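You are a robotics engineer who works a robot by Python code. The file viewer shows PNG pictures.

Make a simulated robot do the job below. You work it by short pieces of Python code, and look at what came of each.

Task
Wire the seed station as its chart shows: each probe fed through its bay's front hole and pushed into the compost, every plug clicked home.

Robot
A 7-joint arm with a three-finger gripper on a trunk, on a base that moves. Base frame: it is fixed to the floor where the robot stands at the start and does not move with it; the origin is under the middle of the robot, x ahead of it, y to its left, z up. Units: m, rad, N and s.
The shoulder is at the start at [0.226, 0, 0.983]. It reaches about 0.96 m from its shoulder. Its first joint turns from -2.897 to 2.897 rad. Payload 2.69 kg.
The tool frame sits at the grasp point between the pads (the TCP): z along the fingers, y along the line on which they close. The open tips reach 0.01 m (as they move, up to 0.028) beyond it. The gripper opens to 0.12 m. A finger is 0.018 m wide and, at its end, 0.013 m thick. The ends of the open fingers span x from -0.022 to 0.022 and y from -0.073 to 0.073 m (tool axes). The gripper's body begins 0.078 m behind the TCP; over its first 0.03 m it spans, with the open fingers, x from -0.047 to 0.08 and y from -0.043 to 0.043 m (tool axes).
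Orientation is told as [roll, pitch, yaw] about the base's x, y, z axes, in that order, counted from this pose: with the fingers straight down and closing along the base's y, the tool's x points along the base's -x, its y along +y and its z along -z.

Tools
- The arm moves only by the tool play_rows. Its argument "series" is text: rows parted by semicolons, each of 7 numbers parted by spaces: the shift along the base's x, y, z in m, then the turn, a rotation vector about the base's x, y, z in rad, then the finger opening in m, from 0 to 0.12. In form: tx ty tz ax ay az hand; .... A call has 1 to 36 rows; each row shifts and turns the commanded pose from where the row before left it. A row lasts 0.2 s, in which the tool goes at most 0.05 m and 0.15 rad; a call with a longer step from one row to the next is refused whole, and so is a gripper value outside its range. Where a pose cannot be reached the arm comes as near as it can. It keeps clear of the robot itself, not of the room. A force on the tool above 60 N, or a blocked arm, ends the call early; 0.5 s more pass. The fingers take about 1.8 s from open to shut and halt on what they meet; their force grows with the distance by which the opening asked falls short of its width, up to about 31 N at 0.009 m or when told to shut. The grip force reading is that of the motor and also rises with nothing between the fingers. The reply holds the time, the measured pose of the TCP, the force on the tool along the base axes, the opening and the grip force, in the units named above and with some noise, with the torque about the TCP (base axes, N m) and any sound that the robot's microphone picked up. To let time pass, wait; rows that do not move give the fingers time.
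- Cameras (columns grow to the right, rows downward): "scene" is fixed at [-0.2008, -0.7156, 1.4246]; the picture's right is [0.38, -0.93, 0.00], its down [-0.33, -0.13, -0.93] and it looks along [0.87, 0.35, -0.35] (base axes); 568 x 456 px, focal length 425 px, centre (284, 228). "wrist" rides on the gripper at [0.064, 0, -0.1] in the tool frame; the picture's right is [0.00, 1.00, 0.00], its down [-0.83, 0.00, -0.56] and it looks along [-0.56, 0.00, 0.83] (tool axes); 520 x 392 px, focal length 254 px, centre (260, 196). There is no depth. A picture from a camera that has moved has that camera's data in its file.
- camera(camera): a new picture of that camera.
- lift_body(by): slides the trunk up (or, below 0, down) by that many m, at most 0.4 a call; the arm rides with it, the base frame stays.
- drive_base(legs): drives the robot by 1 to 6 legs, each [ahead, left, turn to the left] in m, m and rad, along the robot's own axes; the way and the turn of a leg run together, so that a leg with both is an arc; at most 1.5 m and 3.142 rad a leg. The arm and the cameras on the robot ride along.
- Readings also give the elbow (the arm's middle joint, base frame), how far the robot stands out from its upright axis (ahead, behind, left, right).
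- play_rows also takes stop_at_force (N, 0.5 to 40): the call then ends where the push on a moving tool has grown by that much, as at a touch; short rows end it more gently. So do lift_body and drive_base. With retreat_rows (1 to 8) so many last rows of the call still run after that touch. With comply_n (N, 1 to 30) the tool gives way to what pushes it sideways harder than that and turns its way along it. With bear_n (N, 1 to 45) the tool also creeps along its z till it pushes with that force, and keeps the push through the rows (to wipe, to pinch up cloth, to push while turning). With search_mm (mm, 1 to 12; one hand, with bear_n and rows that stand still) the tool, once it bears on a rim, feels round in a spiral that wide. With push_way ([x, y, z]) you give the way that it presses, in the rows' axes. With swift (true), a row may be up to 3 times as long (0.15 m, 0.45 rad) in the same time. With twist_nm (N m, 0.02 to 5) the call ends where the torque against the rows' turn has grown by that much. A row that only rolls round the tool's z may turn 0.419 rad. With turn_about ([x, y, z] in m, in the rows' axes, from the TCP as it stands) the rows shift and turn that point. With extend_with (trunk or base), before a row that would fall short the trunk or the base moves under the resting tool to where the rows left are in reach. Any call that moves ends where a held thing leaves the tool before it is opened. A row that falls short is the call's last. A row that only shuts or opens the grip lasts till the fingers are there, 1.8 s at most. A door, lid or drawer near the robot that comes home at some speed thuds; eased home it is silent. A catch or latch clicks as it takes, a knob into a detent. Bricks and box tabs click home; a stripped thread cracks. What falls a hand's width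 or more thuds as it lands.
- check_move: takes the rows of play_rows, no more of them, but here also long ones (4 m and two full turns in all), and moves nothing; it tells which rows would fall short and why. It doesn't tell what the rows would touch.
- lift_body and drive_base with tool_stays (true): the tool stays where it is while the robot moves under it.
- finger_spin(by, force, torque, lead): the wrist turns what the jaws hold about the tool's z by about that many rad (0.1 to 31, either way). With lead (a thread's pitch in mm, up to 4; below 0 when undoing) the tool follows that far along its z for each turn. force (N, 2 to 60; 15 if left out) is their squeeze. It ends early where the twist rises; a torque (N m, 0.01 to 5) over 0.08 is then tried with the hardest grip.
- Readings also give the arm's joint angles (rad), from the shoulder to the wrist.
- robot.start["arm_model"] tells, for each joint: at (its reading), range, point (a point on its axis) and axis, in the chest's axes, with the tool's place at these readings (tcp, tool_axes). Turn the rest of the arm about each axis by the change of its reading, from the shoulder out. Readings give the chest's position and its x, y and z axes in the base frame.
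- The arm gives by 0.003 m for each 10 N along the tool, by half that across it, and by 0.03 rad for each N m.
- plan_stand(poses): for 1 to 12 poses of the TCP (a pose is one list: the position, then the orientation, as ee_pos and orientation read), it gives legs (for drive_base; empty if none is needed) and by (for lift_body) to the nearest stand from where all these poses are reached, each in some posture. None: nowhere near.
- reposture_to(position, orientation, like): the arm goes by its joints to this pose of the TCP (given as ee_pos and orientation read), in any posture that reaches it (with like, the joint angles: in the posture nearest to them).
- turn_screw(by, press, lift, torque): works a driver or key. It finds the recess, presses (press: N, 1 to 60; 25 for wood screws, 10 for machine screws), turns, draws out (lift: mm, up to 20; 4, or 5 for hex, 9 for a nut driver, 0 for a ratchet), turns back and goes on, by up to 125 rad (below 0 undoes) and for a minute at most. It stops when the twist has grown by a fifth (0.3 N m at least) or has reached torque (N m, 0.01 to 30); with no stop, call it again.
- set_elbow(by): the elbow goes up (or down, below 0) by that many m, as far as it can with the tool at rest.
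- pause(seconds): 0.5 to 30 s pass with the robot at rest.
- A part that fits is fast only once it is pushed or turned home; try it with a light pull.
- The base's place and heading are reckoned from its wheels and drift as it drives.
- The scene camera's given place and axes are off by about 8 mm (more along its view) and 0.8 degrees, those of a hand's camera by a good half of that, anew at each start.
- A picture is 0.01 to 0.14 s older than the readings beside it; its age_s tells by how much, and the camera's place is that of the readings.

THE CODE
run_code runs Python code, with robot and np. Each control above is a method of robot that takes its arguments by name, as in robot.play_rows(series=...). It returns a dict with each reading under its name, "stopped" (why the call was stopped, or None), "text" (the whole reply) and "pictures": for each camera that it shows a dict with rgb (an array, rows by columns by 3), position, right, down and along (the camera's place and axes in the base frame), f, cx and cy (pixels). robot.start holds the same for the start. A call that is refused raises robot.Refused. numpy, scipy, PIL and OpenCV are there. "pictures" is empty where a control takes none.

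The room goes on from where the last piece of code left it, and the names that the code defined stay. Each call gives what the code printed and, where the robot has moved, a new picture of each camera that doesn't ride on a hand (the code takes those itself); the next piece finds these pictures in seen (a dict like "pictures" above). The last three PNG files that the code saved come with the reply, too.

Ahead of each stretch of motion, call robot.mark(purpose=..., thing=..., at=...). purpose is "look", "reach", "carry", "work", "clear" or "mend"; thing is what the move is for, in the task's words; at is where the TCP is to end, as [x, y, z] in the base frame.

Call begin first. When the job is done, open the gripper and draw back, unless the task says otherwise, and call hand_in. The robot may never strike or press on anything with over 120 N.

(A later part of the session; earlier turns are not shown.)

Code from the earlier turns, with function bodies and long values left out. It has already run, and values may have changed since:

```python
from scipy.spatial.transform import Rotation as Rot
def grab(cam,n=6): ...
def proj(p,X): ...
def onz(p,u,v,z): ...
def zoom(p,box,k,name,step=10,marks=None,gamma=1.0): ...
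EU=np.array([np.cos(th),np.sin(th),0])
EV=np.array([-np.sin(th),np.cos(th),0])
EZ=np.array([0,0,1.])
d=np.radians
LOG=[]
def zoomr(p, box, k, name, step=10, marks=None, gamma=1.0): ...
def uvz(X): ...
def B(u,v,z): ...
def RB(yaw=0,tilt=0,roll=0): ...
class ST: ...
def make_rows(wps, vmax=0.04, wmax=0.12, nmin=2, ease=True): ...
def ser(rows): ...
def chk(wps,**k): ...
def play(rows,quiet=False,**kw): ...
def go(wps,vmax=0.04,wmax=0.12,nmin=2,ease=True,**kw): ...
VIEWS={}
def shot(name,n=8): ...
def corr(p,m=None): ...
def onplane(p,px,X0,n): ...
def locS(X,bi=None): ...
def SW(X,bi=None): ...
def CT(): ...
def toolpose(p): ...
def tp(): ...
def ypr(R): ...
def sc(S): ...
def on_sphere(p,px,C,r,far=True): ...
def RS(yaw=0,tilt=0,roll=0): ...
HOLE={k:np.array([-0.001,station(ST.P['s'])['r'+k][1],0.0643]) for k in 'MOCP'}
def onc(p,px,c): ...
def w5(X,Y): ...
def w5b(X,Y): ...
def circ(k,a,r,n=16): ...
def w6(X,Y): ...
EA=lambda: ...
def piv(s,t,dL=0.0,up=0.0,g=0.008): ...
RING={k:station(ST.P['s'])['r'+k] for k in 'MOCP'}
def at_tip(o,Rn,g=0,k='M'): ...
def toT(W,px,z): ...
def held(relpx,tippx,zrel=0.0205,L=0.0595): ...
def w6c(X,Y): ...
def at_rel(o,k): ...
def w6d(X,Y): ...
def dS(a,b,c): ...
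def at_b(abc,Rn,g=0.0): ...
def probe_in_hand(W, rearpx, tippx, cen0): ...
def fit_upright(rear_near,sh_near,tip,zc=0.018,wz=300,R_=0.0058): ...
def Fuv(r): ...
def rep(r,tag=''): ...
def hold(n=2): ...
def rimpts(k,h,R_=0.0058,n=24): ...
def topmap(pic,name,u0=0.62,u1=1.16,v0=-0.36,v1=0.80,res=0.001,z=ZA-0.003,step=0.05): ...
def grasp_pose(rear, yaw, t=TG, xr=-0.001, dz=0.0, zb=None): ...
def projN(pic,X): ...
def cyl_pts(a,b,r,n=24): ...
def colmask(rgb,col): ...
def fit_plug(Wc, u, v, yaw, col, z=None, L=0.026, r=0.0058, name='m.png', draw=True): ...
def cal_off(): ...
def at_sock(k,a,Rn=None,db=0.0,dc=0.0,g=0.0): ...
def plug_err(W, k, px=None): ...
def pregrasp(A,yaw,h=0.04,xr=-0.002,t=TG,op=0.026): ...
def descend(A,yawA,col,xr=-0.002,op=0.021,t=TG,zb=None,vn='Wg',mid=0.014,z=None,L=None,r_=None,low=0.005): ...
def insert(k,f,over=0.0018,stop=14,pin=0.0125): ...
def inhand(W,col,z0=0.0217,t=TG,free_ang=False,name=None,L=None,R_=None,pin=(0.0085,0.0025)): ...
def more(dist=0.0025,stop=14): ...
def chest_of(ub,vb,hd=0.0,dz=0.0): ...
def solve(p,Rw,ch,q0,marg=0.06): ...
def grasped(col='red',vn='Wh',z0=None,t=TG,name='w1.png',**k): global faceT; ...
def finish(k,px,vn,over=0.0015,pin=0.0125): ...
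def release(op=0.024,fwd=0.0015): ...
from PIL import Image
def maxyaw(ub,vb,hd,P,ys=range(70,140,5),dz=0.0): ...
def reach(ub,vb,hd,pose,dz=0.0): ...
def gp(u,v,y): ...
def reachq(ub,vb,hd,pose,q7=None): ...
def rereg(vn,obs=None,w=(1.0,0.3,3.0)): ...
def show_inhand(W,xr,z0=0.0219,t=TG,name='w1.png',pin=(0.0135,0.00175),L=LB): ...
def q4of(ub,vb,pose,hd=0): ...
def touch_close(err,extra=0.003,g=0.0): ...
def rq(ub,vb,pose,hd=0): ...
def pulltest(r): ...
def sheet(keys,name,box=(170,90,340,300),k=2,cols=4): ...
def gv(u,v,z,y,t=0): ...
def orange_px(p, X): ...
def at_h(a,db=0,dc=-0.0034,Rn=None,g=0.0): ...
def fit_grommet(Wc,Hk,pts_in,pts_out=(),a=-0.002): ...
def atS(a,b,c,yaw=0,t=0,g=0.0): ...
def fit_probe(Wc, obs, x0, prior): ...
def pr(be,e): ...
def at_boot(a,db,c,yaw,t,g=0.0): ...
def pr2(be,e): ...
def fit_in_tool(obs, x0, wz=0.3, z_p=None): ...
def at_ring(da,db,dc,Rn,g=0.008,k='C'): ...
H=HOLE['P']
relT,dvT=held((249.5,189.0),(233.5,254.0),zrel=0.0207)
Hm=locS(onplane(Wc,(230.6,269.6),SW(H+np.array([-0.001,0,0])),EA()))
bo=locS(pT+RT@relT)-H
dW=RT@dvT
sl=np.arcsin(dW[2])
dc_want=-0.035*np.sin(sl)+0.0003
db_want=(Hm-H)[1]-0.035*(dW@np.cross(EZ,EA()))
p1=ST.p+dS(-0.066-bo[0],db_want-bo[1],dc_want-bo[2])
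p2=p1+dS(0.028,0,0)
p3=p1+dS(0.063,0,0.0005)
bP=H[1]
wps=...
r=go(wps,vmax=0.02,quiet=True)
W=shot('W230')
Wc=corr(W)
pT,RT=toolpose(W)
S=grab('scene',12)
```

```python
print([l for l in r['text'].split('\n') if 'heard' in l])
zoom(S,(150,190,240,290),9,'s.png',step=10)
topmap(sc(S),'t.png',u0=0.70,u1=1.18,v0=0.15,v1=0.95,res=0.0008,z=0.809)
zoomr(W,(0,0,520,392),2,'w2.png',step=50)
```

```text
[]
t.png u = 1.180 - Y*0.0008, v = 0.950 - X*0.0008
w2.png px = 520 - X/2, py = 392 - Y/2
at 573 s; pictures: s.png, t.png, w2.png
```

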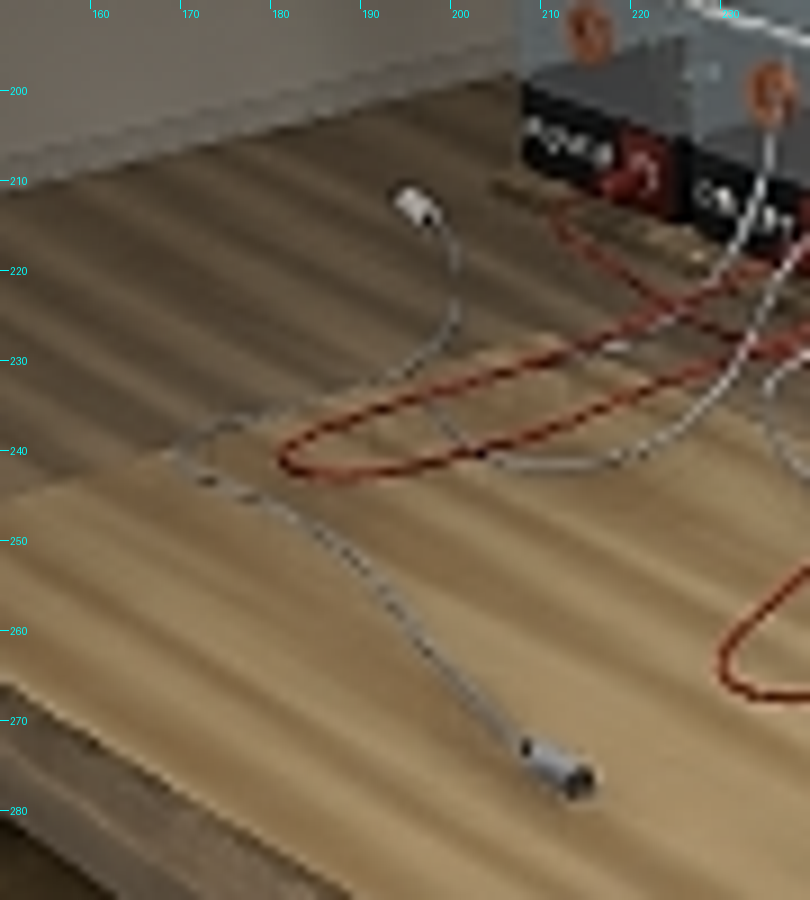

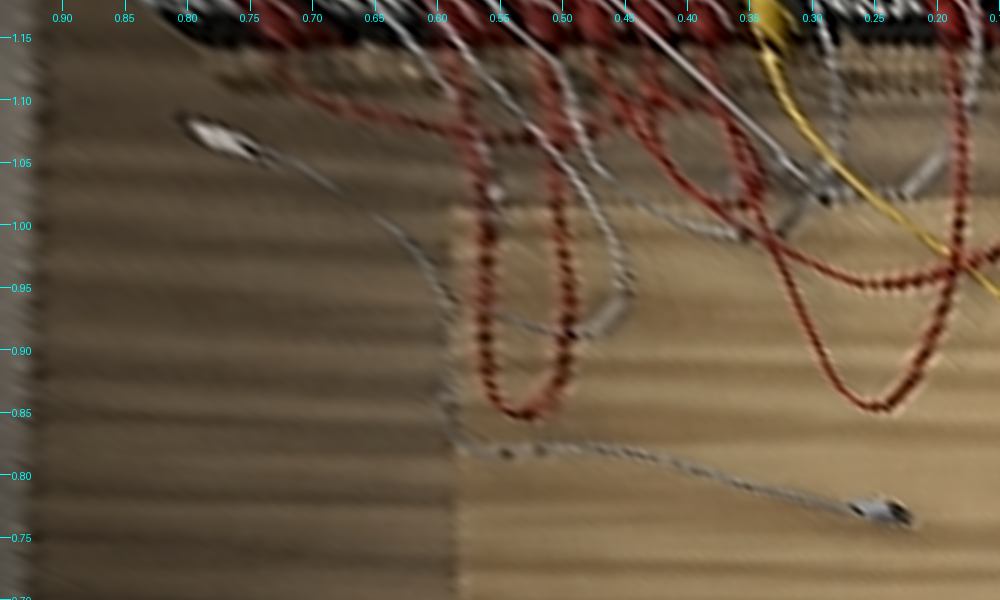

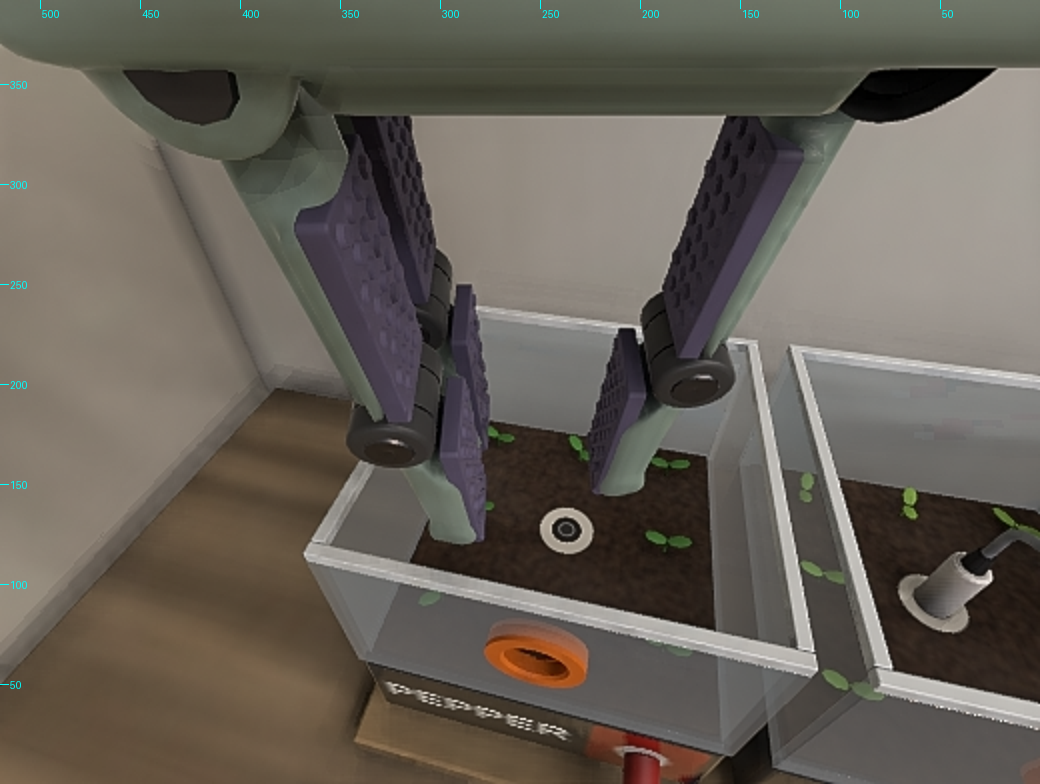

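```python
e=np.cos(d(65))*EU+np.sin(d(65))*EV
be=B(1.053,0.742,0.811); pg=be-0.016*e; pg[2]=0.862
robot.mark(purpose='mend',thing='probe for PEPPER, picked up again',at=[float(x) for x in pg-0.031*EZ])
wps=[(B(1.10,0.722,0.965),RB(22,10),0.022),(B(1.055,0.727,0.925),RB(48,3),0.018),(pg+0.018*EZ,RB(63,0),0.0155),(pg,RB(65,0),0.0155)]
t=robot.check_move(series=ser(make_rows(wps+[(pg-0.032*EZ,RB(65,0),0.015)])[:36]))['text']; print(t[:300])
r=go(wps,vmax=0.028,quiet=True); rep(r,'pre'); print(r['joint angles'],r['stands out'])
W=shot('W231'); Wc=corr(W)
zoomr(W,(205,110,305,250),7,'w1.png',step=5)
zoomr(W,(0,0,520,392),2,'w2.png',step=50)
```

```text
every row is in reach
pre t 575.4 uvz [1.0456 0.7272 0.8618] Fuvz [-0.18 -0.08 -0.7 ] M [-0.01, 0.0, 0.01] w 0.0162 cmd-err [-0.7 -0.3 -0.2] []
[-1.122, 1.597, 1.436, 1.553, -1.597, -1.707, -1.567] [0.801, 0.306, 0.373, 0.306]
w1.png px = 305 - X/7, py = 250 - Y/7
w2.png px = 520 - X/2, py = 392 - Y/2
at 575 s; pictures: scene, w1.png, w2.png
```

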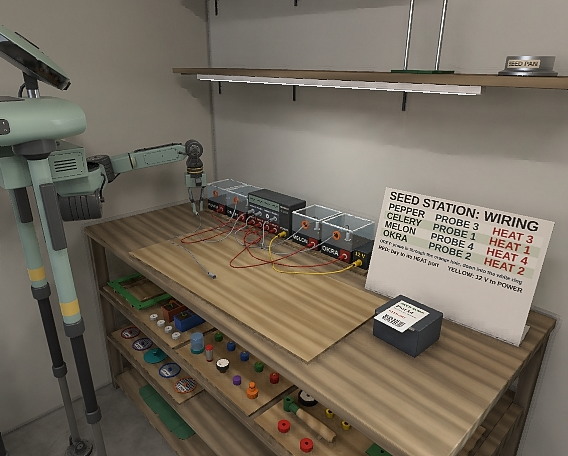

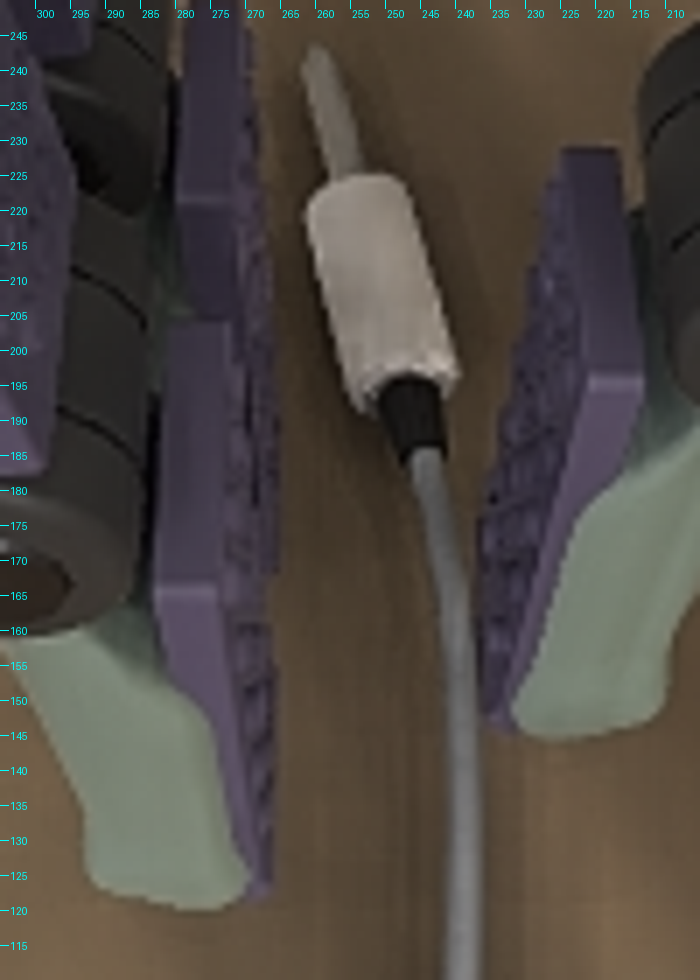

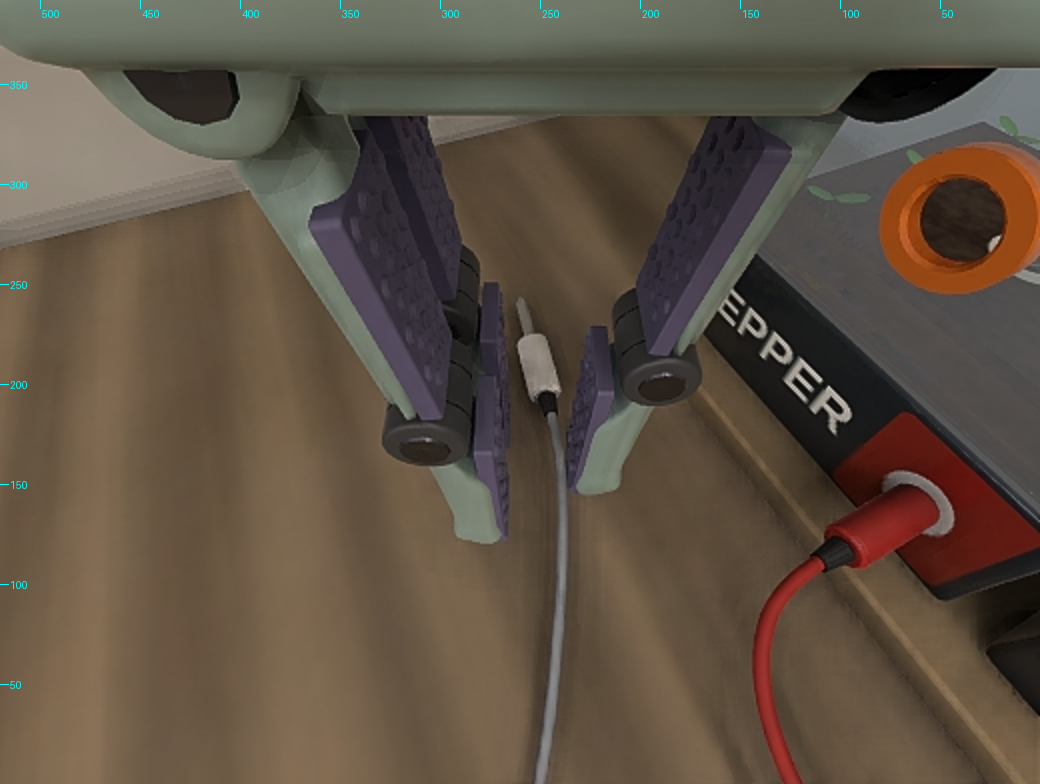

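```python
for za in (0.8165,0.813,0.811,0.809,0.807):
    b_=onz(Wc,244.2,186.0,za+0.0013); t_=onz(Wc,260.0,244.0,za); dv=t_-b_; dv[2]=0
    print(za,uvz(b_).round(4),'%.4f'%np.linalg.norm(dv),'%.1f'%np.degrees(np.arctan2(dv@EV,dv@EU)))
S=grab('scene',12); S_=sc(S)
zoom(S,(185,200,215,230),24,'s.png',step=5,marks=[proj(S_,onz(Wc,251.5,210,z_)) for z_ in (0.8165,0.811,0.806)])
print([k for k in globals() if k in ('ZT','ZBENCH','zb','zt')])
```

```text
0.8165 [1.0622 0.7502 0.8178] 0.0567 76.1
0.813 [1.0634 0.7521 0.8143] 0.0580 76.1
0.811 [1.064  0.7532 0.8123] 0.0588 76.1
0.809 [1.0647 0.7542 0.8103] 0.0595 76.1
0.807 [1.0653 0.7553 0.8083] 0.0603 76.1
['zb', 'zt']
at 575 s; pictures: s.png
```

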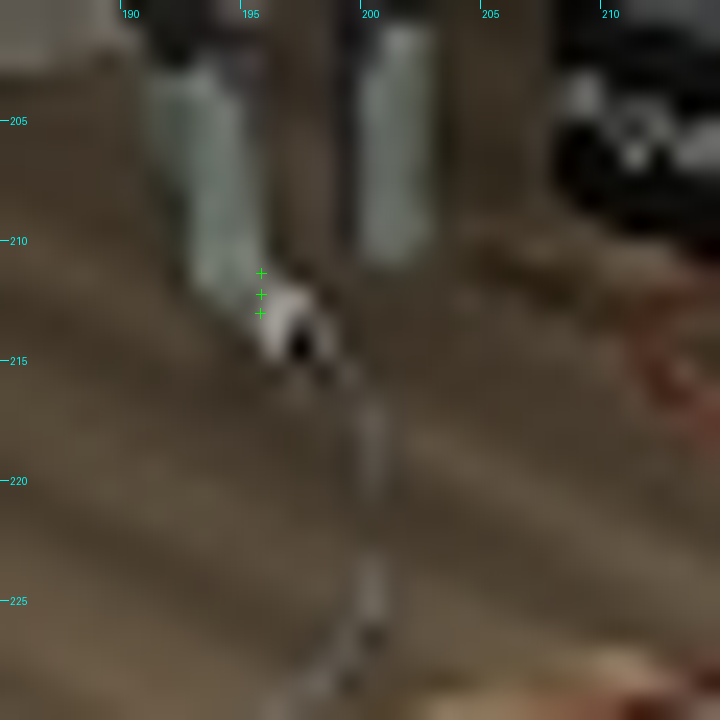

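```python
za=0.8097; be=onz(Wc,244.2,186.0,za+0.0013); yw=74.5; e=np.cos(d(yw))*EU+np.sin(d(yw))*EV
pT,RT=toolpose(W); off=pT-ST.p; off[2]=0
pg=be-0.0165*e; pg[2]=0.8295; Rn=RB(yw,0)
r=go([(pg+0.016*EZ-0.6*off-0.002*e,Rn,0.0145),(pg+0.006*EZ-0.6*off,Rn,0.0145)],vmax=0.012,quiet=True); rep(r,'near')
W=shot('W232'); Wc=corr(W); pT,RT=toolpose(W); print('boot end in tool',RT.T@(be-pT))
zoomr(W,(215,120,295,260),7,'w1.png',step=5,marks=[proj(Wc,be)])
```

```text
near t 576.6 uvz [1.0608 0.7385 0.8359] Fuvz [-0.09  0.72  0.7 ] M [-0.05, 0.01, -0.02] w 0.0147 cmd-err [0.4 0.3 0.4] []
boot end in tool [-0.0162  0.0016  0.0245]
w1.png px = 295 - X/7, py = 260 - Y/7
at 577 s; pictures: scene, w1.png
```

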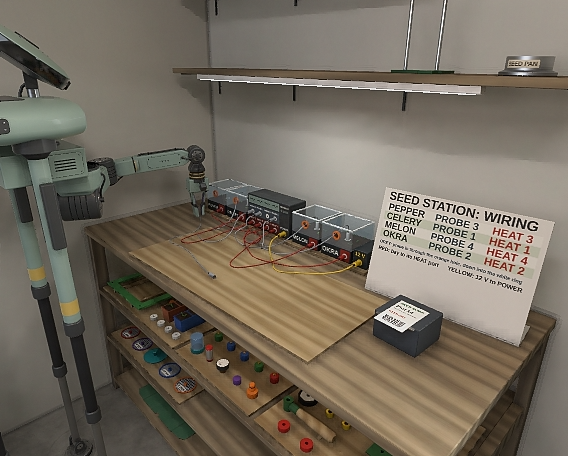

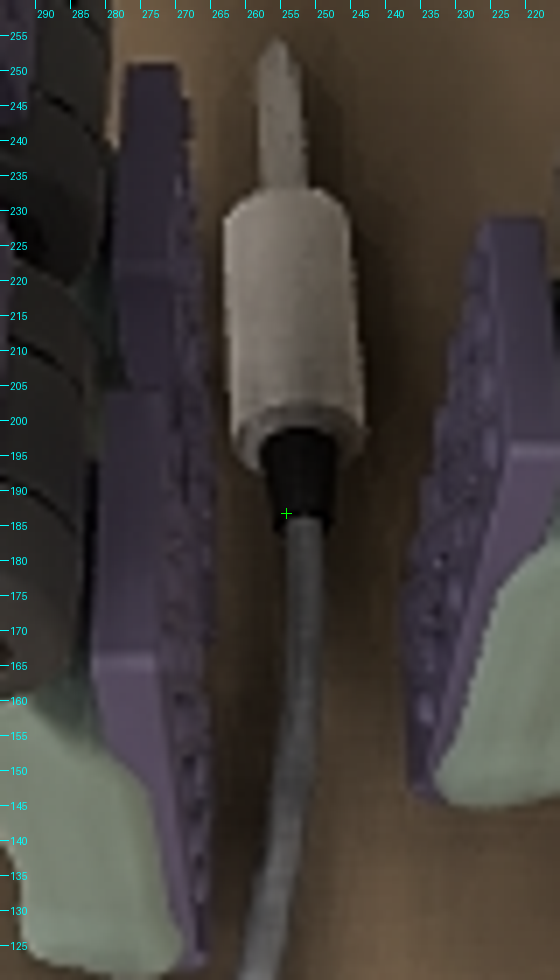

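```python
W=shot('W233'); S=grab('scene',8)
Image.fromarray(np.clip(W['rgb'],0,255).astype(np.uint8)).resize((1040,784),Image.BICUBIC).rotate(180).save('a.png')
topmap(sc(S),'b.png',u0=0.66,u1=1.26,v0=0.1,v1=0.95,res=0.0008)
Image.fromarray(np.clip(S['rgb'],0,255).astype(np.uint8)).resize((1136,912),Image.BICUBIC).save('c.png')
p,R=tp(); print(uvz(p),ypr(R),locS(p), ST.g, uvz(ST.p))
print('hole',uvz(SW(HOLE['P'])),'H',H)
```

```text
b.png u = 1.260 - Y*0.0008, v = 0.950 - X*0.0008
[1.0619 0.7379 0.8355] [74.6  -0.23  0.26] [-0.0704  0.3946  0.0033] 0.0145 [1.0604 0.7382 0.8355]
hole [1.1309 0.7131 0.8966] H [-0.0015  0.3694  0.0643]
at 577 s; pictures: a.png, b.png, c.png
```

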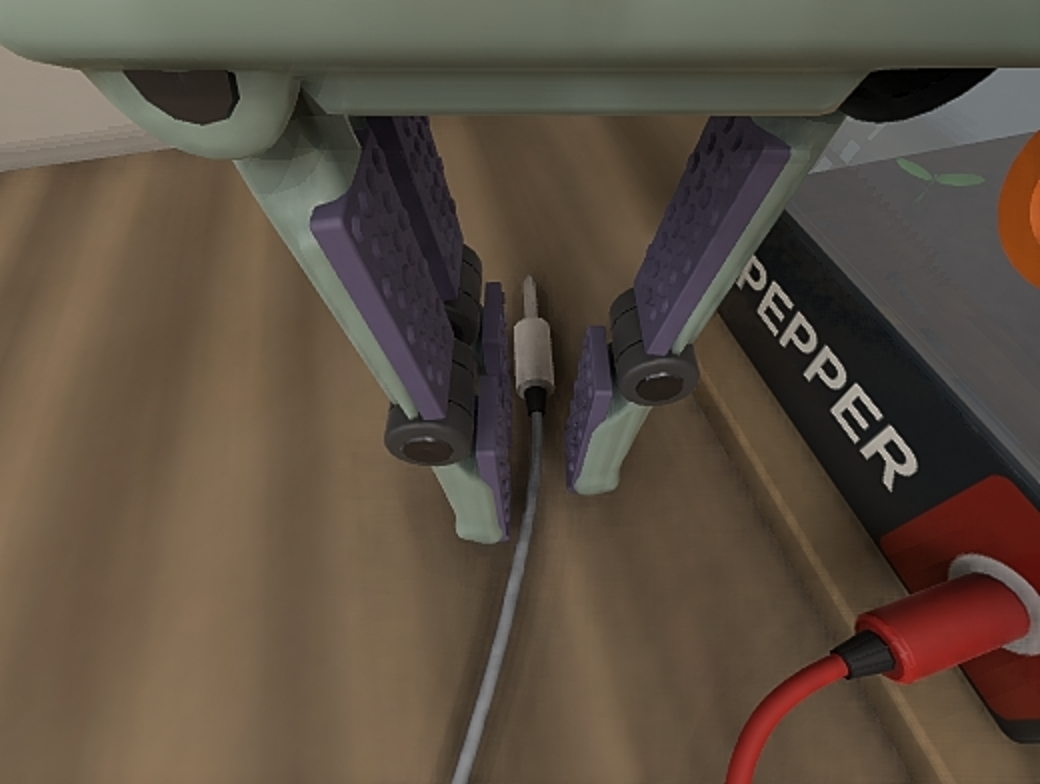

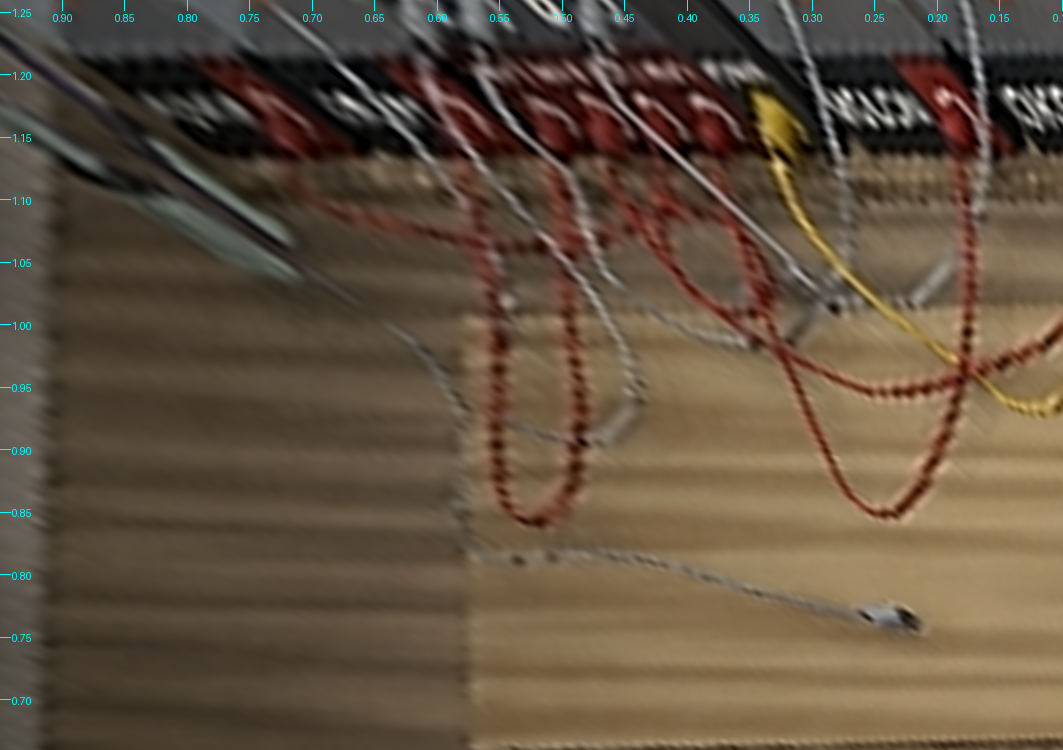

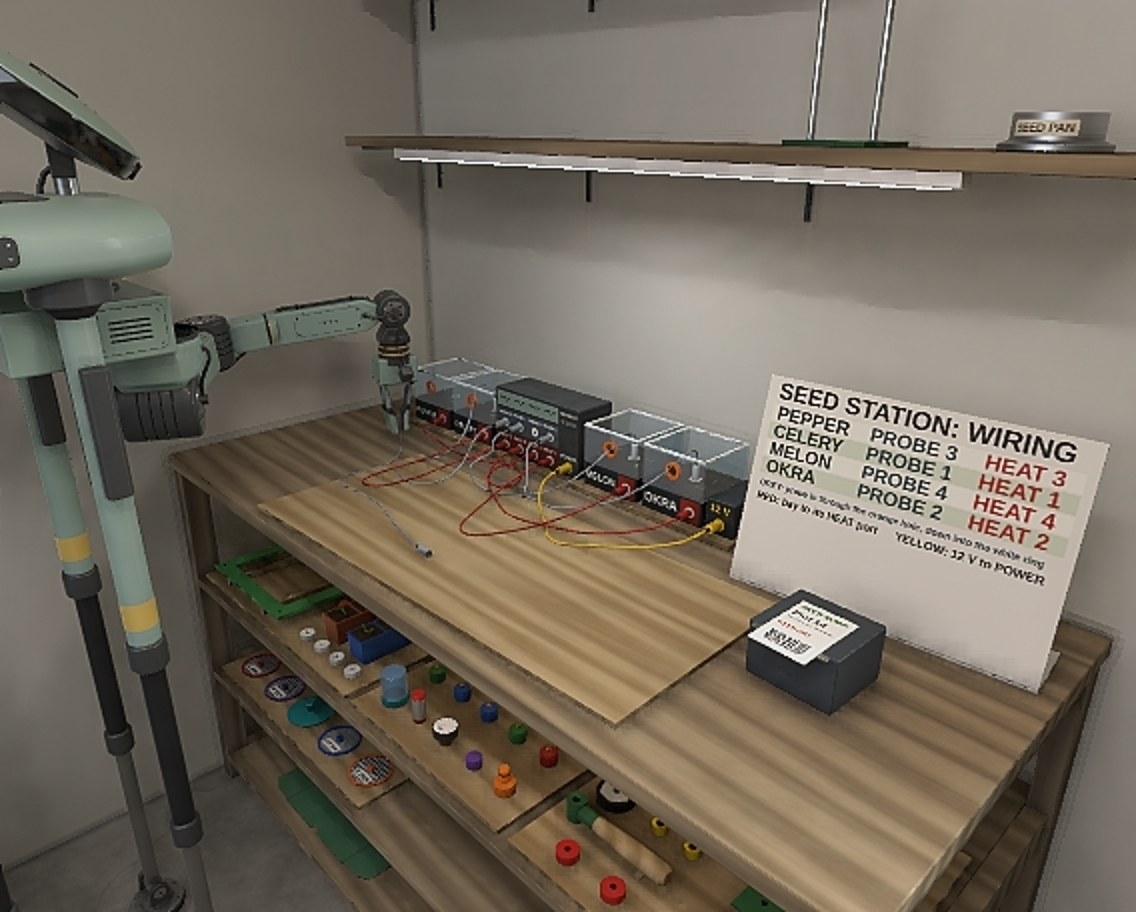

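```python
robot.mark(purpose='mend',thing='PEPPER probe, picked up again by its cable',at=[float(x) for x in B(1.0608,0.7385,0.8295)])
r=go([(ST.p-0.0085*EZ,ST.R,ST.g)],vmax=0.003,stop_at_force=3,quiet=True); rep(r,'touch')
W=shot('W234')
zoomr(W,(200,110,310,260),6,'a.png')
```

```text
touch t 578.1 uvz [1.06   0.7376 0.8269] Fuvz [-0.4 -0.6  0.3] M [0.0, 0.01, 0.0] w 0.0147 cmd-err [0. 0. 0.] ['stopped in row 3: the force on the tool chang']
a.png px = 310 - X/6, py = 260 - Y/6
at 578 s; pictures: scene, a.png
```

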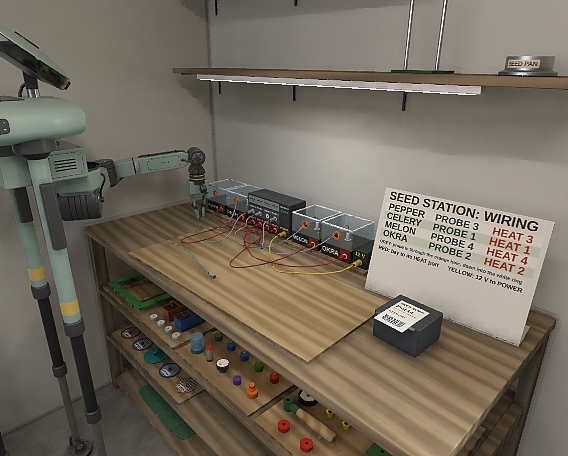

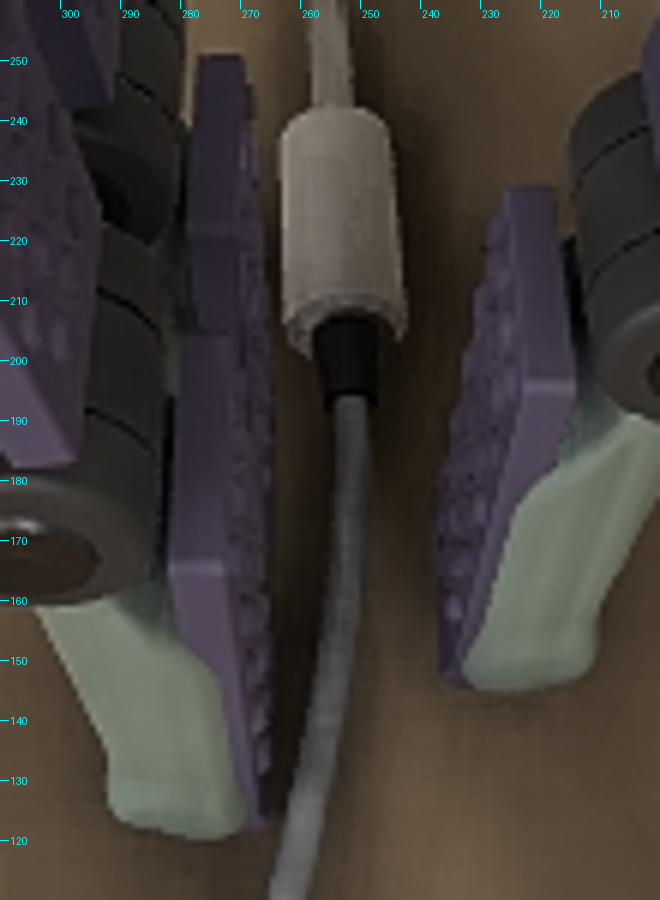

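```python
t=CT()
for z in (0.018,0.0195,0.0207,0.022):
    print(z,onplane(t,(251.3,194),np.array([0,0,z]),EZ),onplane(t,(249.5,189),np.array([0,0,z]),EZ),onplane(t,(253,209),np.array([0,0,z]),EZ))
print(tp()[0]@EZ, ST.p@EZ)
print([k for k in VIEWS if k.startswith('W2')][-45:])
for k in ['W193','W194','W195','W196','W197','W198']+['W%d'%i for i in range(218,233)]:
    if k in VIEWS:
        p,R=toolpose(VIEWS[k]); print(k,np.round(uvz(p),4),np.round(locS(p),4),ypr(R),VIEWS[k]['r']['grip_width'])
```

```text
0.018 [-0.017   0.0002  0.018 ] [-0.0137 -0.0008  0.018 ] [-0.0277  0.0009  0.018 ]
0.0195 [-0.018   0.0001  0.0195] [-0.0146 -0.0008  0.0195] [-0.0289  0.0009  0.0195]
0.0207 [-0.0189  0.      0.0207] [-0.0154 -0.0009  0.0207] [-0.0298  0.0008  0.0207]
0.022 [-0.0197 -0.      0.022 ] [-0.0162 -0.001   0.022 ] [-0.0308  0.0008  0.022 ]
0.8266328983312716 0.8269
['W2', 'W21', 'W22', 'W23', 'W24', 'W25', 'W26', 'W27', 'W28', 'W29', 'W200', 'W201', 'W202', 'W203', 'W204', 'W205', 'W206', 'W207', 'W208', 'W209', 'W210', 'W211', 'W212', 'W213', 'W214', 'W215', 'W216', 'W217', 'W218', 'W219', 'W220', 'W221', 'W222', 'W223', 'W224', 'W225', 'W226', 'W227', 'W228', 'W229', 'W230', 'W231', 'W232', 'W233', 'W234']
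W193 [0.9556 0.5552 0.9356] [-0.1778  0.2126  0.1033] [-34.63   8.29   0.05] 0.0015
W194 [1.0423 0.5696 0.9113] [-0.091   0.2264  0.079 ] [14.92  9.74  0.16] 0.0011
W195 [1.1077 0.5713 0.9104] [-0.0257  0.2277  0.0781] [15.39  9.68  0.2 ] 0.0011
W196 [1.1062 0.5718 0.9071] [-0.0271  0.2282  0.0748] [15.47  9.66  0.14] 0.0071
W197 [1.1656 0.5747 0.9621] [0.0323 0.2308 0.1299] [ 0.26 10.01  0.18] 0.0269
W198 [1.1781 0.5751 0.9216] [0.0448 0.2311 0.0893] [ 2.25 12.08 -0.16] 0.017
W218 [0.8482 0.2637 0.8743] [-0.2872 -0.0782  0.042 ] [-99.85   0.98   0.09] 0.0208
W219 [0.8235 0.2532 0.8413] [-0.3119 -0.0885  0.009 ] [-96.54   0.99   0.03] 0.0188
W220 [0.8268 0.2552 0.8366] [-0.3086 -0.0865  0.0043] [-103.47    0.96    0.15] 0.0113
W221 [1.0868 0.4664 0.8973] [-0.0473  0.1229  0.0651] [0.57 1.96 0.04] 0.0113
W222 [1.1039 0.47   0.8976] [-0.0301  0.1264  0.0654] [ 0.63  1.18 -0.11] 0.0113
W223 [1.104  0.4698 0.899 ] [-0.03    0.1262  0.0668] [ 0.74  1.86 -0.15] 0.0113
W224 [0.7075 0.2692 0.8591] [-0.4278 -0.0717  0.0268] [-89.61   0.25  -0.07] 0.0159
W225 [0.7067 0.2678 0.8414] [-0.4286 -0.0731  0.0091] [-88.9    0.29  -0.22] 0.0144
W226 [0.7083 0.2679 0.8361] [-0.427  -0.073   0.0038] [-88.89   0.32  -0.2 ] 0.0025
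W227 [1.0285 0.7094 0.9106] [-0.1039  0.3663  0.0783] [12.72  9.91  0.03] 0.0017
W228 [1.1066 0.7082 0.9135] [-0.0259  0.3646  0.0812] [12.64  9.92 -0.19] 0.0017
W229 [1.1055 0.7103 0.9077] [-0.0269  0.3668  0.0754] [12.73 10.05 -0.2 ] 0.0081
W230 [1.1602 0.7188 0.9654] [0.0278 0.3749 0.1331] [13.69 13.78  0.05] 0.028
W231 [1.0456 0.7271 0.862 ] [-0.0867  0.3839  0.0297] [65.4  -0.19  0.1 ] 0.0162
W232 [1.0619 0.7379 0.8355] [-0.0704  0.3946  0.0033] [74.6  -0.23  0.26] 0.0147
at 578 s; pictures: none, as the robot has not moved
```

```python
ims=[]
for k in ['W194','W195','W196','W226','W227','W228','W229']:
    zoomr(VIEWS[k],(215,140,290,290),4,'t.png'); ims.append(Image.open('t.png').copy())
I=Image.new('RGB',(300*4,1200))
for i,im in enumerate(ims): I.paste(im,((i%4)*300,(i//4)*600))
I.save('a.png')
zoomr(VIEWS['W230'],(130,60,390,330),3,'b.png')
```

```text
t.png px = 290 - X/4, py = 290 - Y/4
t.png px = 290 - X/4, py = 290 - Y/4
t.png px = 290 - X/4, py = 290 - Y/4
t.png px = 290 - X/4, py = 290 - Y/4
t.png px = 290 - X/4, py = 290 - Y/4
t.png px = 290 - X/4, py = 290 - Y/4
t.png px = 290 - X/4, py = 290 - Y/4
b.png px = 390 - X/3, py = 330 - Y/3
at 578 s; pictures: t.png, a.png, b.png
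```

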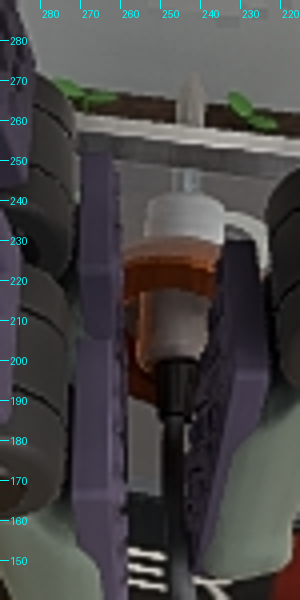

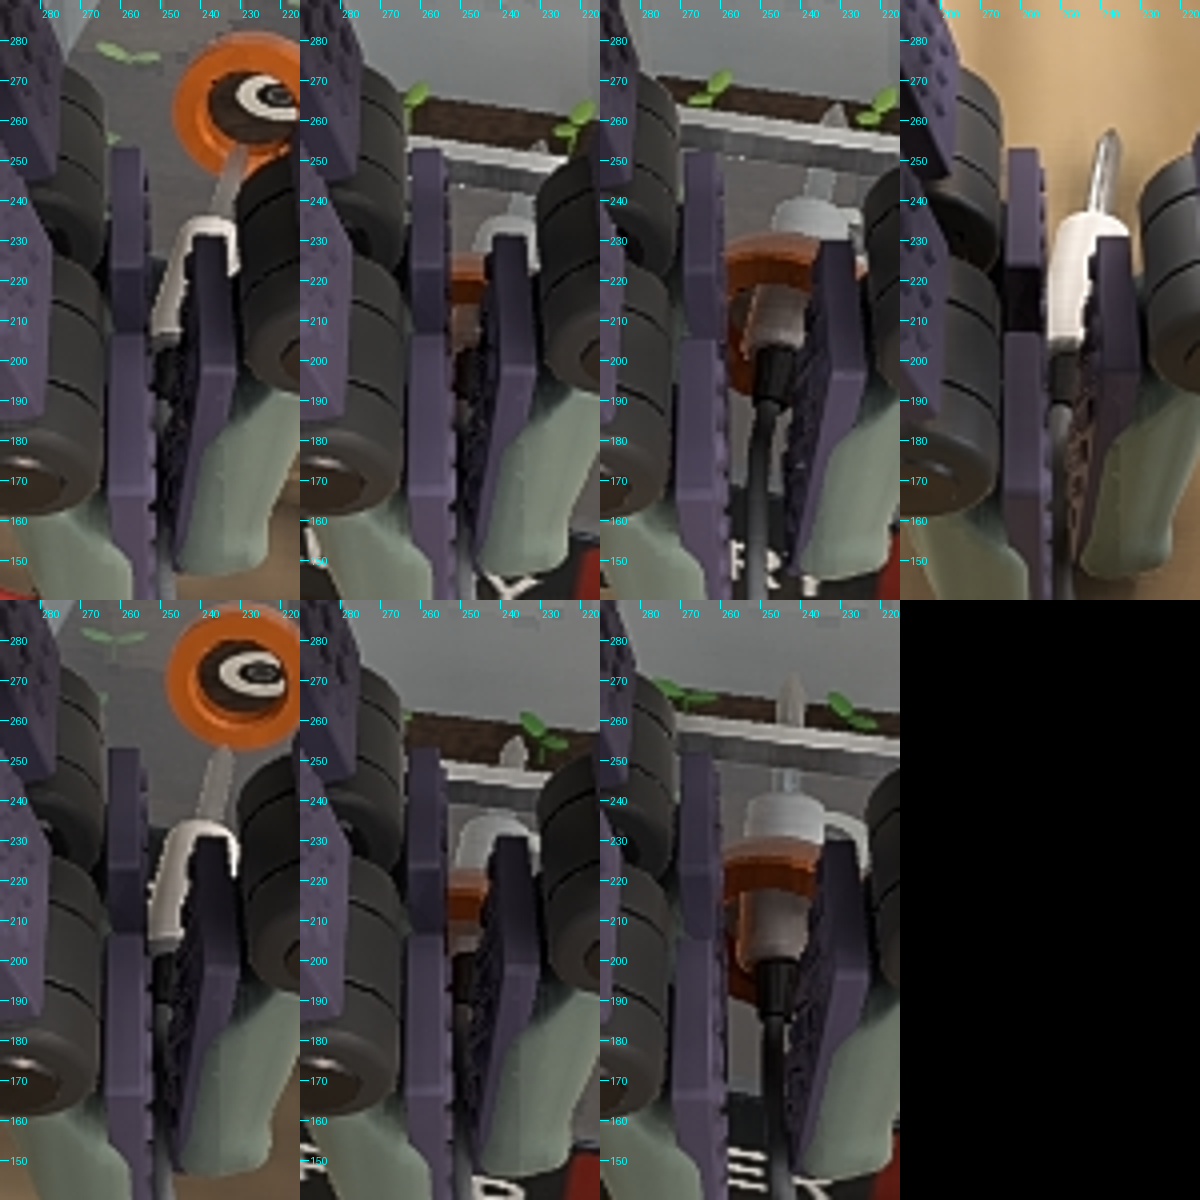

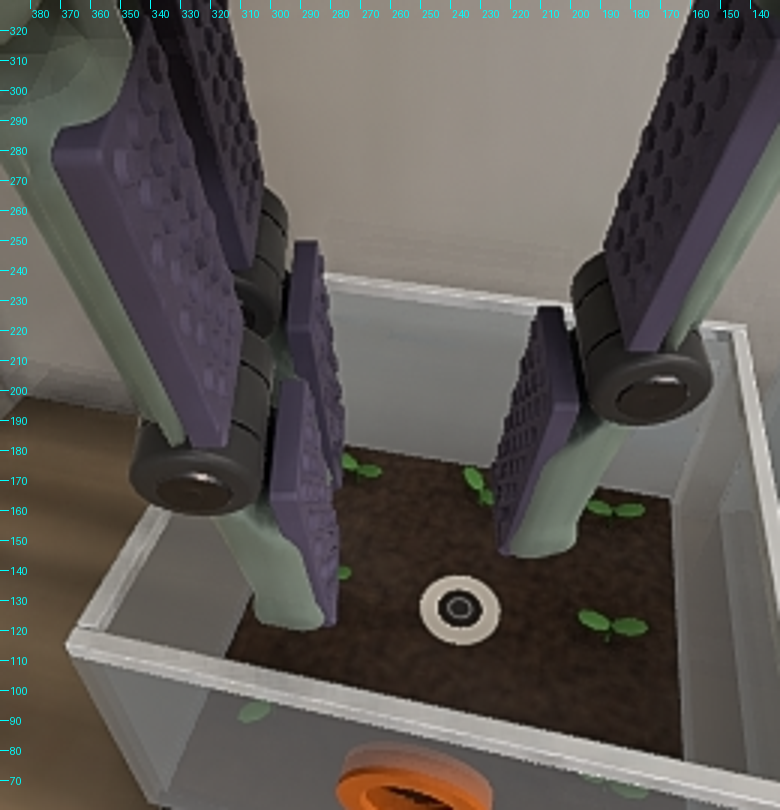

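```python
for k,bp_,tp_ in (('W196',(249.5,189),(241,265)),('W229',(246,186),(242,272)),('W228',(249.5,187),(236.5,256)),('W195',(249.5,189),(230.5,256))):
    Wc=corr(VIEWS[k])
    print(k)
    for c in (0.056,0.058,0.060,0.062):
        be=onz(Wc,*bp_,ST.P['z0']+c); tips=[on_sphere(Wc,tp_,be,0.0595,f) for f in (True,False)]
        e=(tips[0]-be)/0.0595
        print('  boot',np.round(locS(be)*1000,1),'slope %.1f'%np.degrees(np.arcsin(e[2])),'tip',np.round(locS(tips[0])*1000,1))
print(HOLE)
ims=[]
for k,box in [('W197',(170,40,330,220)),('W198',(170,40,330,220))]:
    zoomr(VIEWS[k],box,4,'t.png'); ims.append(Image.open('t.png').copy())
I=Image.new('RGB',(1280,720))
for i,im in enumerate(ims): I.paste(im,(i*640,0))
I.save('a.png')
```

```text
W196
  boot [ -8.  232.4  56. ] slope 14.8 tip [ 49.  240.3  71.2]
  boot [ -9.8 232.   58. ] slope 13.8 tip [ 47.4 240.   72.1]
  boot [-11.6 231.7  60. ] slope 12.7 tip [ 45.9 239.7  73.1]
  boot [-13.4 231.3  62. ] slope 11.7 tip [ 44.3 239.5  74. ]
W229
  boot [ -8.6 367.7  56. ] slope 23.9 tip [ 45.2 375.5  80.1]
  boot [-10.4 367.4  58. ] slope 22.5 tip [ 44.  375.3  80.8]
  boot [-12.2 367.2  60. ] slope 21.2 tip [ 42.7 375.2  81.5]
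  boot [-14. 367.  62.] slope 19.9 tip [ 41.3 375.   82.3]
W228
  boot [ -2.1 368.4  56. ] slope 11.6 tip [ 56.2 369.8  68. ]
  boot [ -3.9 368.1  58. ] slope 10.6 tip [ 54.6 369.7  69. ]
  boot [ -5.7 367.8  60. ] slope 9.7 tip [ 52.9 369.5  70. ]
  boot [ -7.5 367.6  62. ] slope 8.8 tip [ 51.3 369.3  71.1]
W195
  boot [ -3.6 232.5  56. ] slope 9.3 tip [ 55.2 232.5  65.6]
  boot [ -5.4 232.1  58. ] slope 8.4 tip [ 53.5 232.3  66.7]
  boot [ -7.2 231.8  60. ] slope 7.5 tip [ 51.8 232.1  67.7]
  boot [ -9.  231.4  62. ] slope 6.6 tip [ 50.2 231.9  68.8]
{'M': array([-0.001 , -0.1517,  0.0643]), 'O': array([-0.001 , -0.2897,  0.0643]), 'C': array([-0.001 ,  0.2314,  0.0643]), 'P': array([-0.0015,  0.3694,  0.0643])}
t.png px = 330 - X/4, py = 220 - Y/4
t.png px = 330 - X/4, py = 220 - Y/4
at 578 s; pictures: t.png, a.png
```

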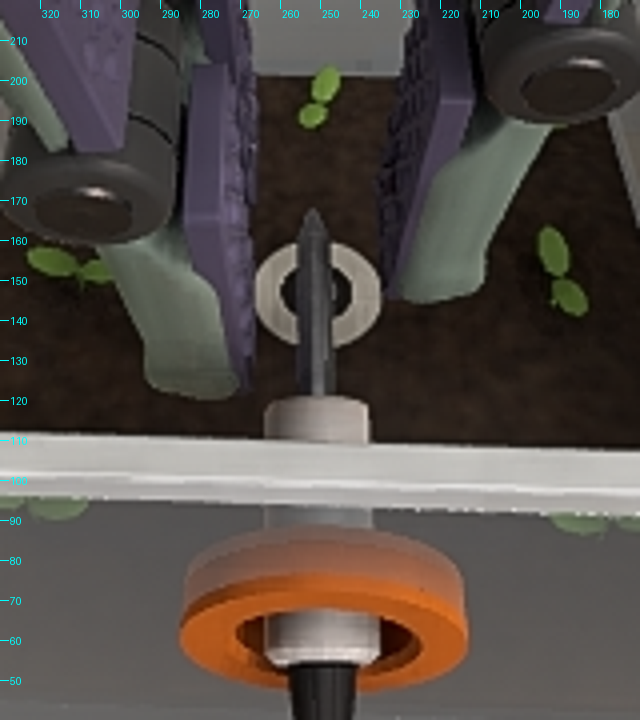

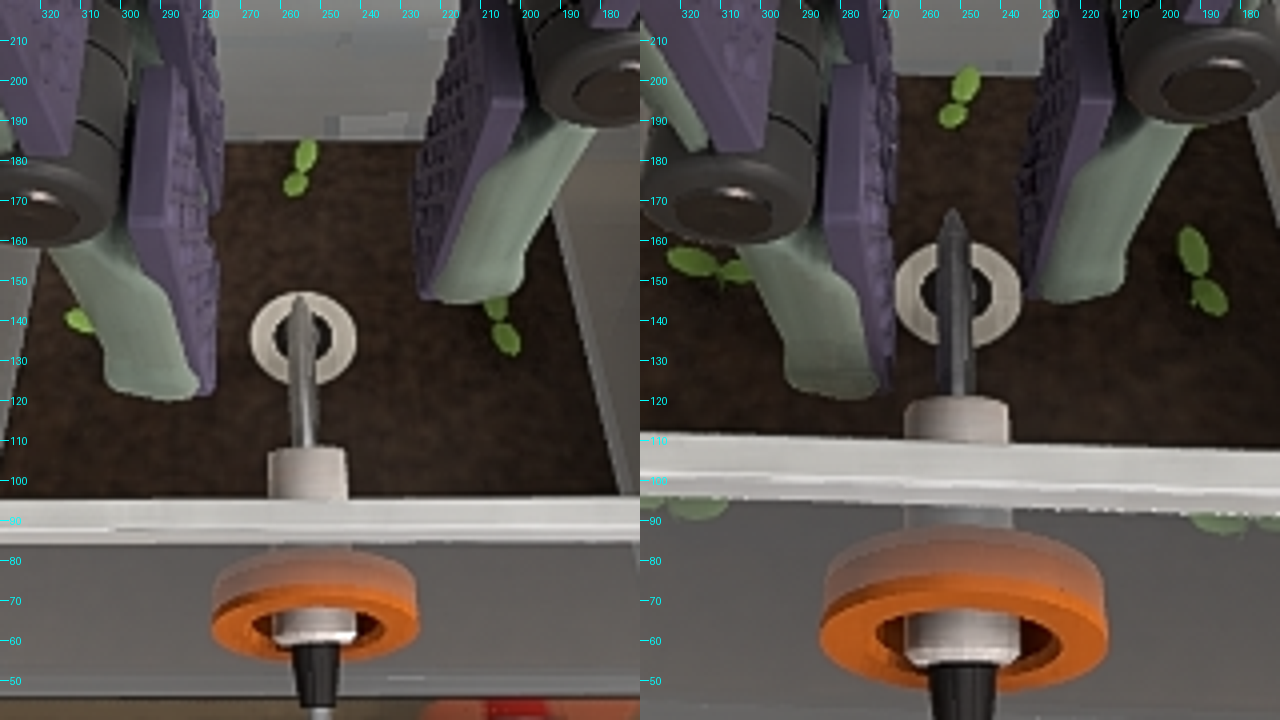

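```python
r=play([[0,0,0,0,0,0,0.0]],quiet=True); rep(r,'close')
W=shot('W235')
zoomr(W,(215,140,290,290),6,'a.png')
```

```text
close t 578.8 uvz [1.06   0.7376 0.8269] Fuvz [ 0.17 -0.04  0.13] M [0.0, 0.0, 0.02] w 0.0016 cmd-err [0. 0. 0.] []
a.png px = 290 - X/6, py = 290 - Y/6
at 579 s; pictures: scene, a.png
```

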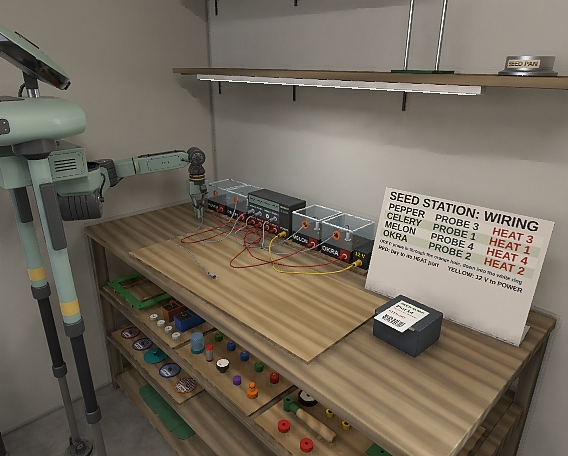

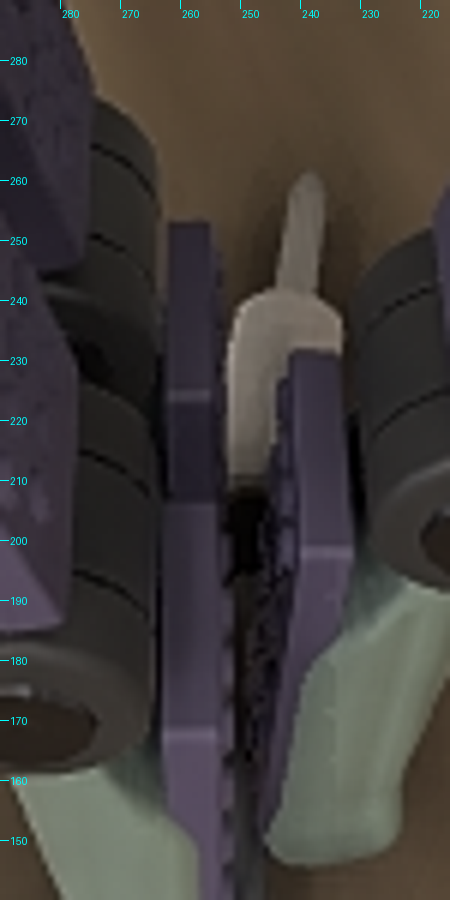

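```python
relT=onplane(CT(),(249.5,195),np.array([0,0,0.0207]),EZ); print(relT)
Rp=RS(11,10)
endp=at_h(-0.085,db=0.004,dc=0.0)
print(uvz(endp[0]))
wps=[(B(1.058,0.742,0.865),RB(72,0),0.0),(B(1.075,0.815,1.0),RB(55,6),0.0),(B(1.04,0.765,0.975),RB(27,9),0.0),endp]
chk(wps,vmax=0.03,wmax=0.12)
rows=make_rows(wps,0.03,0.12); print(len(rows))
p=ST.p.copy();R=ST.R.copy()
for x in rows:
    p=p+x[:3];R=Rot.from_rotvec(x[3:6]).as_matrix()@R
    print(np.round(uvz(p),3),ypr(R),'tip',np.round(locS(p+R@np.array([-0.079,-0.008,0.025])),3))
```

```text
[-0.0195 -0.001   0.0207]
[1.0233 0.7131 0.9136]
every row is in reach
16
[1.06  0.738 0.837] [73.7  -0.09  0.13] tip [-0.042  0.468 -0.021]
[1.058 0.741 0.858] [72.45 -0.02  0.03] tip [-0.042  0.47   0.   ]
[1.058 0.748 0.886] [69.75  0.79 -0.1 ] tip [-0.039  0.476  0.03 ]
[1.06  0.763 0.918] [66.67  1.88 -0.19] tip [-0.032  0.489  0.063]
[1.065 0.781 0.95 ] [63.59  2.97 -0.22] tip [-0.024  0.506  0.097]
[1.07  0.799 0.977] [60.51  4.06 -0.2 ] tip [-0.015  0.521  0.125]
[1.074 0.811 0.995] [57.42  5.15 -0.11] tip [-0.007  0.532  0.145]
[1.075 0.815 1.   ] [53.61  6.15 -0.03] tip [-0.002  0.532  0.151]
[1.07  0.809 0.998] [47.24  6.83 -0.15] tip [-0.     0.519  0.15 ]
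[1.061 0.797 0.992] [40.86  7.52 -0.19] tip [-0.003  0.501  0.146]
[1.051 0.782 0.985] [34.47  8.21 -0.15] tip [-0.009  0.478  0.14 ]
[1.041 0.767 0.977] [28.07  8.89 -0.03] tip [-0.015  0.455  0.132]
[1.034 0.752 0.964] [22.57  9.28 -0.03] tip [-0.019  0.433  0.119]
[1.029 0.735 0.942] [17.24  9.63 -0.03] tip [-0.023  0.408  0.099]
[1.025 0.72  0.923] [13.25  9.88 -0.01] tip [-0.026  0.388  0.08 ]
[1.023 0.713 0.914] [11.38 10.   -0.  ] tip [-0.027  0.378  0.07 ]
at 579 s; pictures: scene
```

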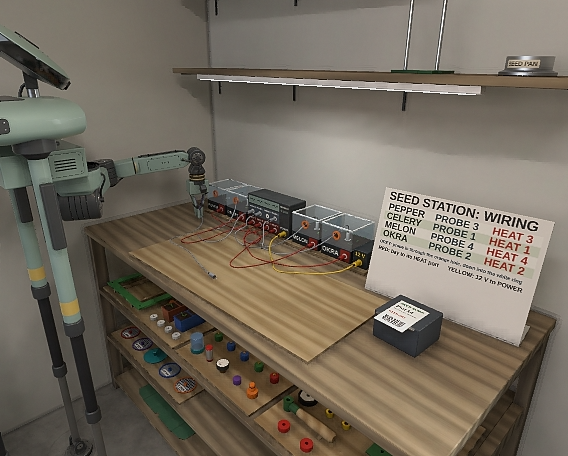

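```python
print(uvz(np.array(LOG[-1]['elbow'])))
robot.mark(purpose='carry',thing='PEPPER probe, with slack cable, to its front hole',at=[float(x) for x in endp[0]])
r=go(wps[:2],vmax=0.025,wmax=0.12,quiet=True); rep(r,'up'); print(uvz(np.array(r['elbow'])))
S=grab('scene',8); W=shot('W236')
zoom(S,(130,150,330,310),6,'a.png')
topmap(sc(S),'b.png',u0=0.66,u1=1.26,v0=0.1,v1=0.95,res=0.0008)
zoomr(W,(215,140,290,290),6,'c.png')
```

```text
[0.7147 0.8403 1.0324]
up t 581.4 uvz [1.0763 0.8153 1.0011] Fuvz [-0.61 -0.37  0.4 ] M [0.01, -0.03, 0.01] w 0.0014 cmd-err [1.3 0.3 1.1] []
[0.7176 0.8252 1.1253]
b.png u = 1.260 - Y*0.0008, v = 0.950 - X*0.0008
c.png px = 290 - X/6, py = 290 - Y/6
at 581 s; pictures: scene, a.png, b.png, c.png
```

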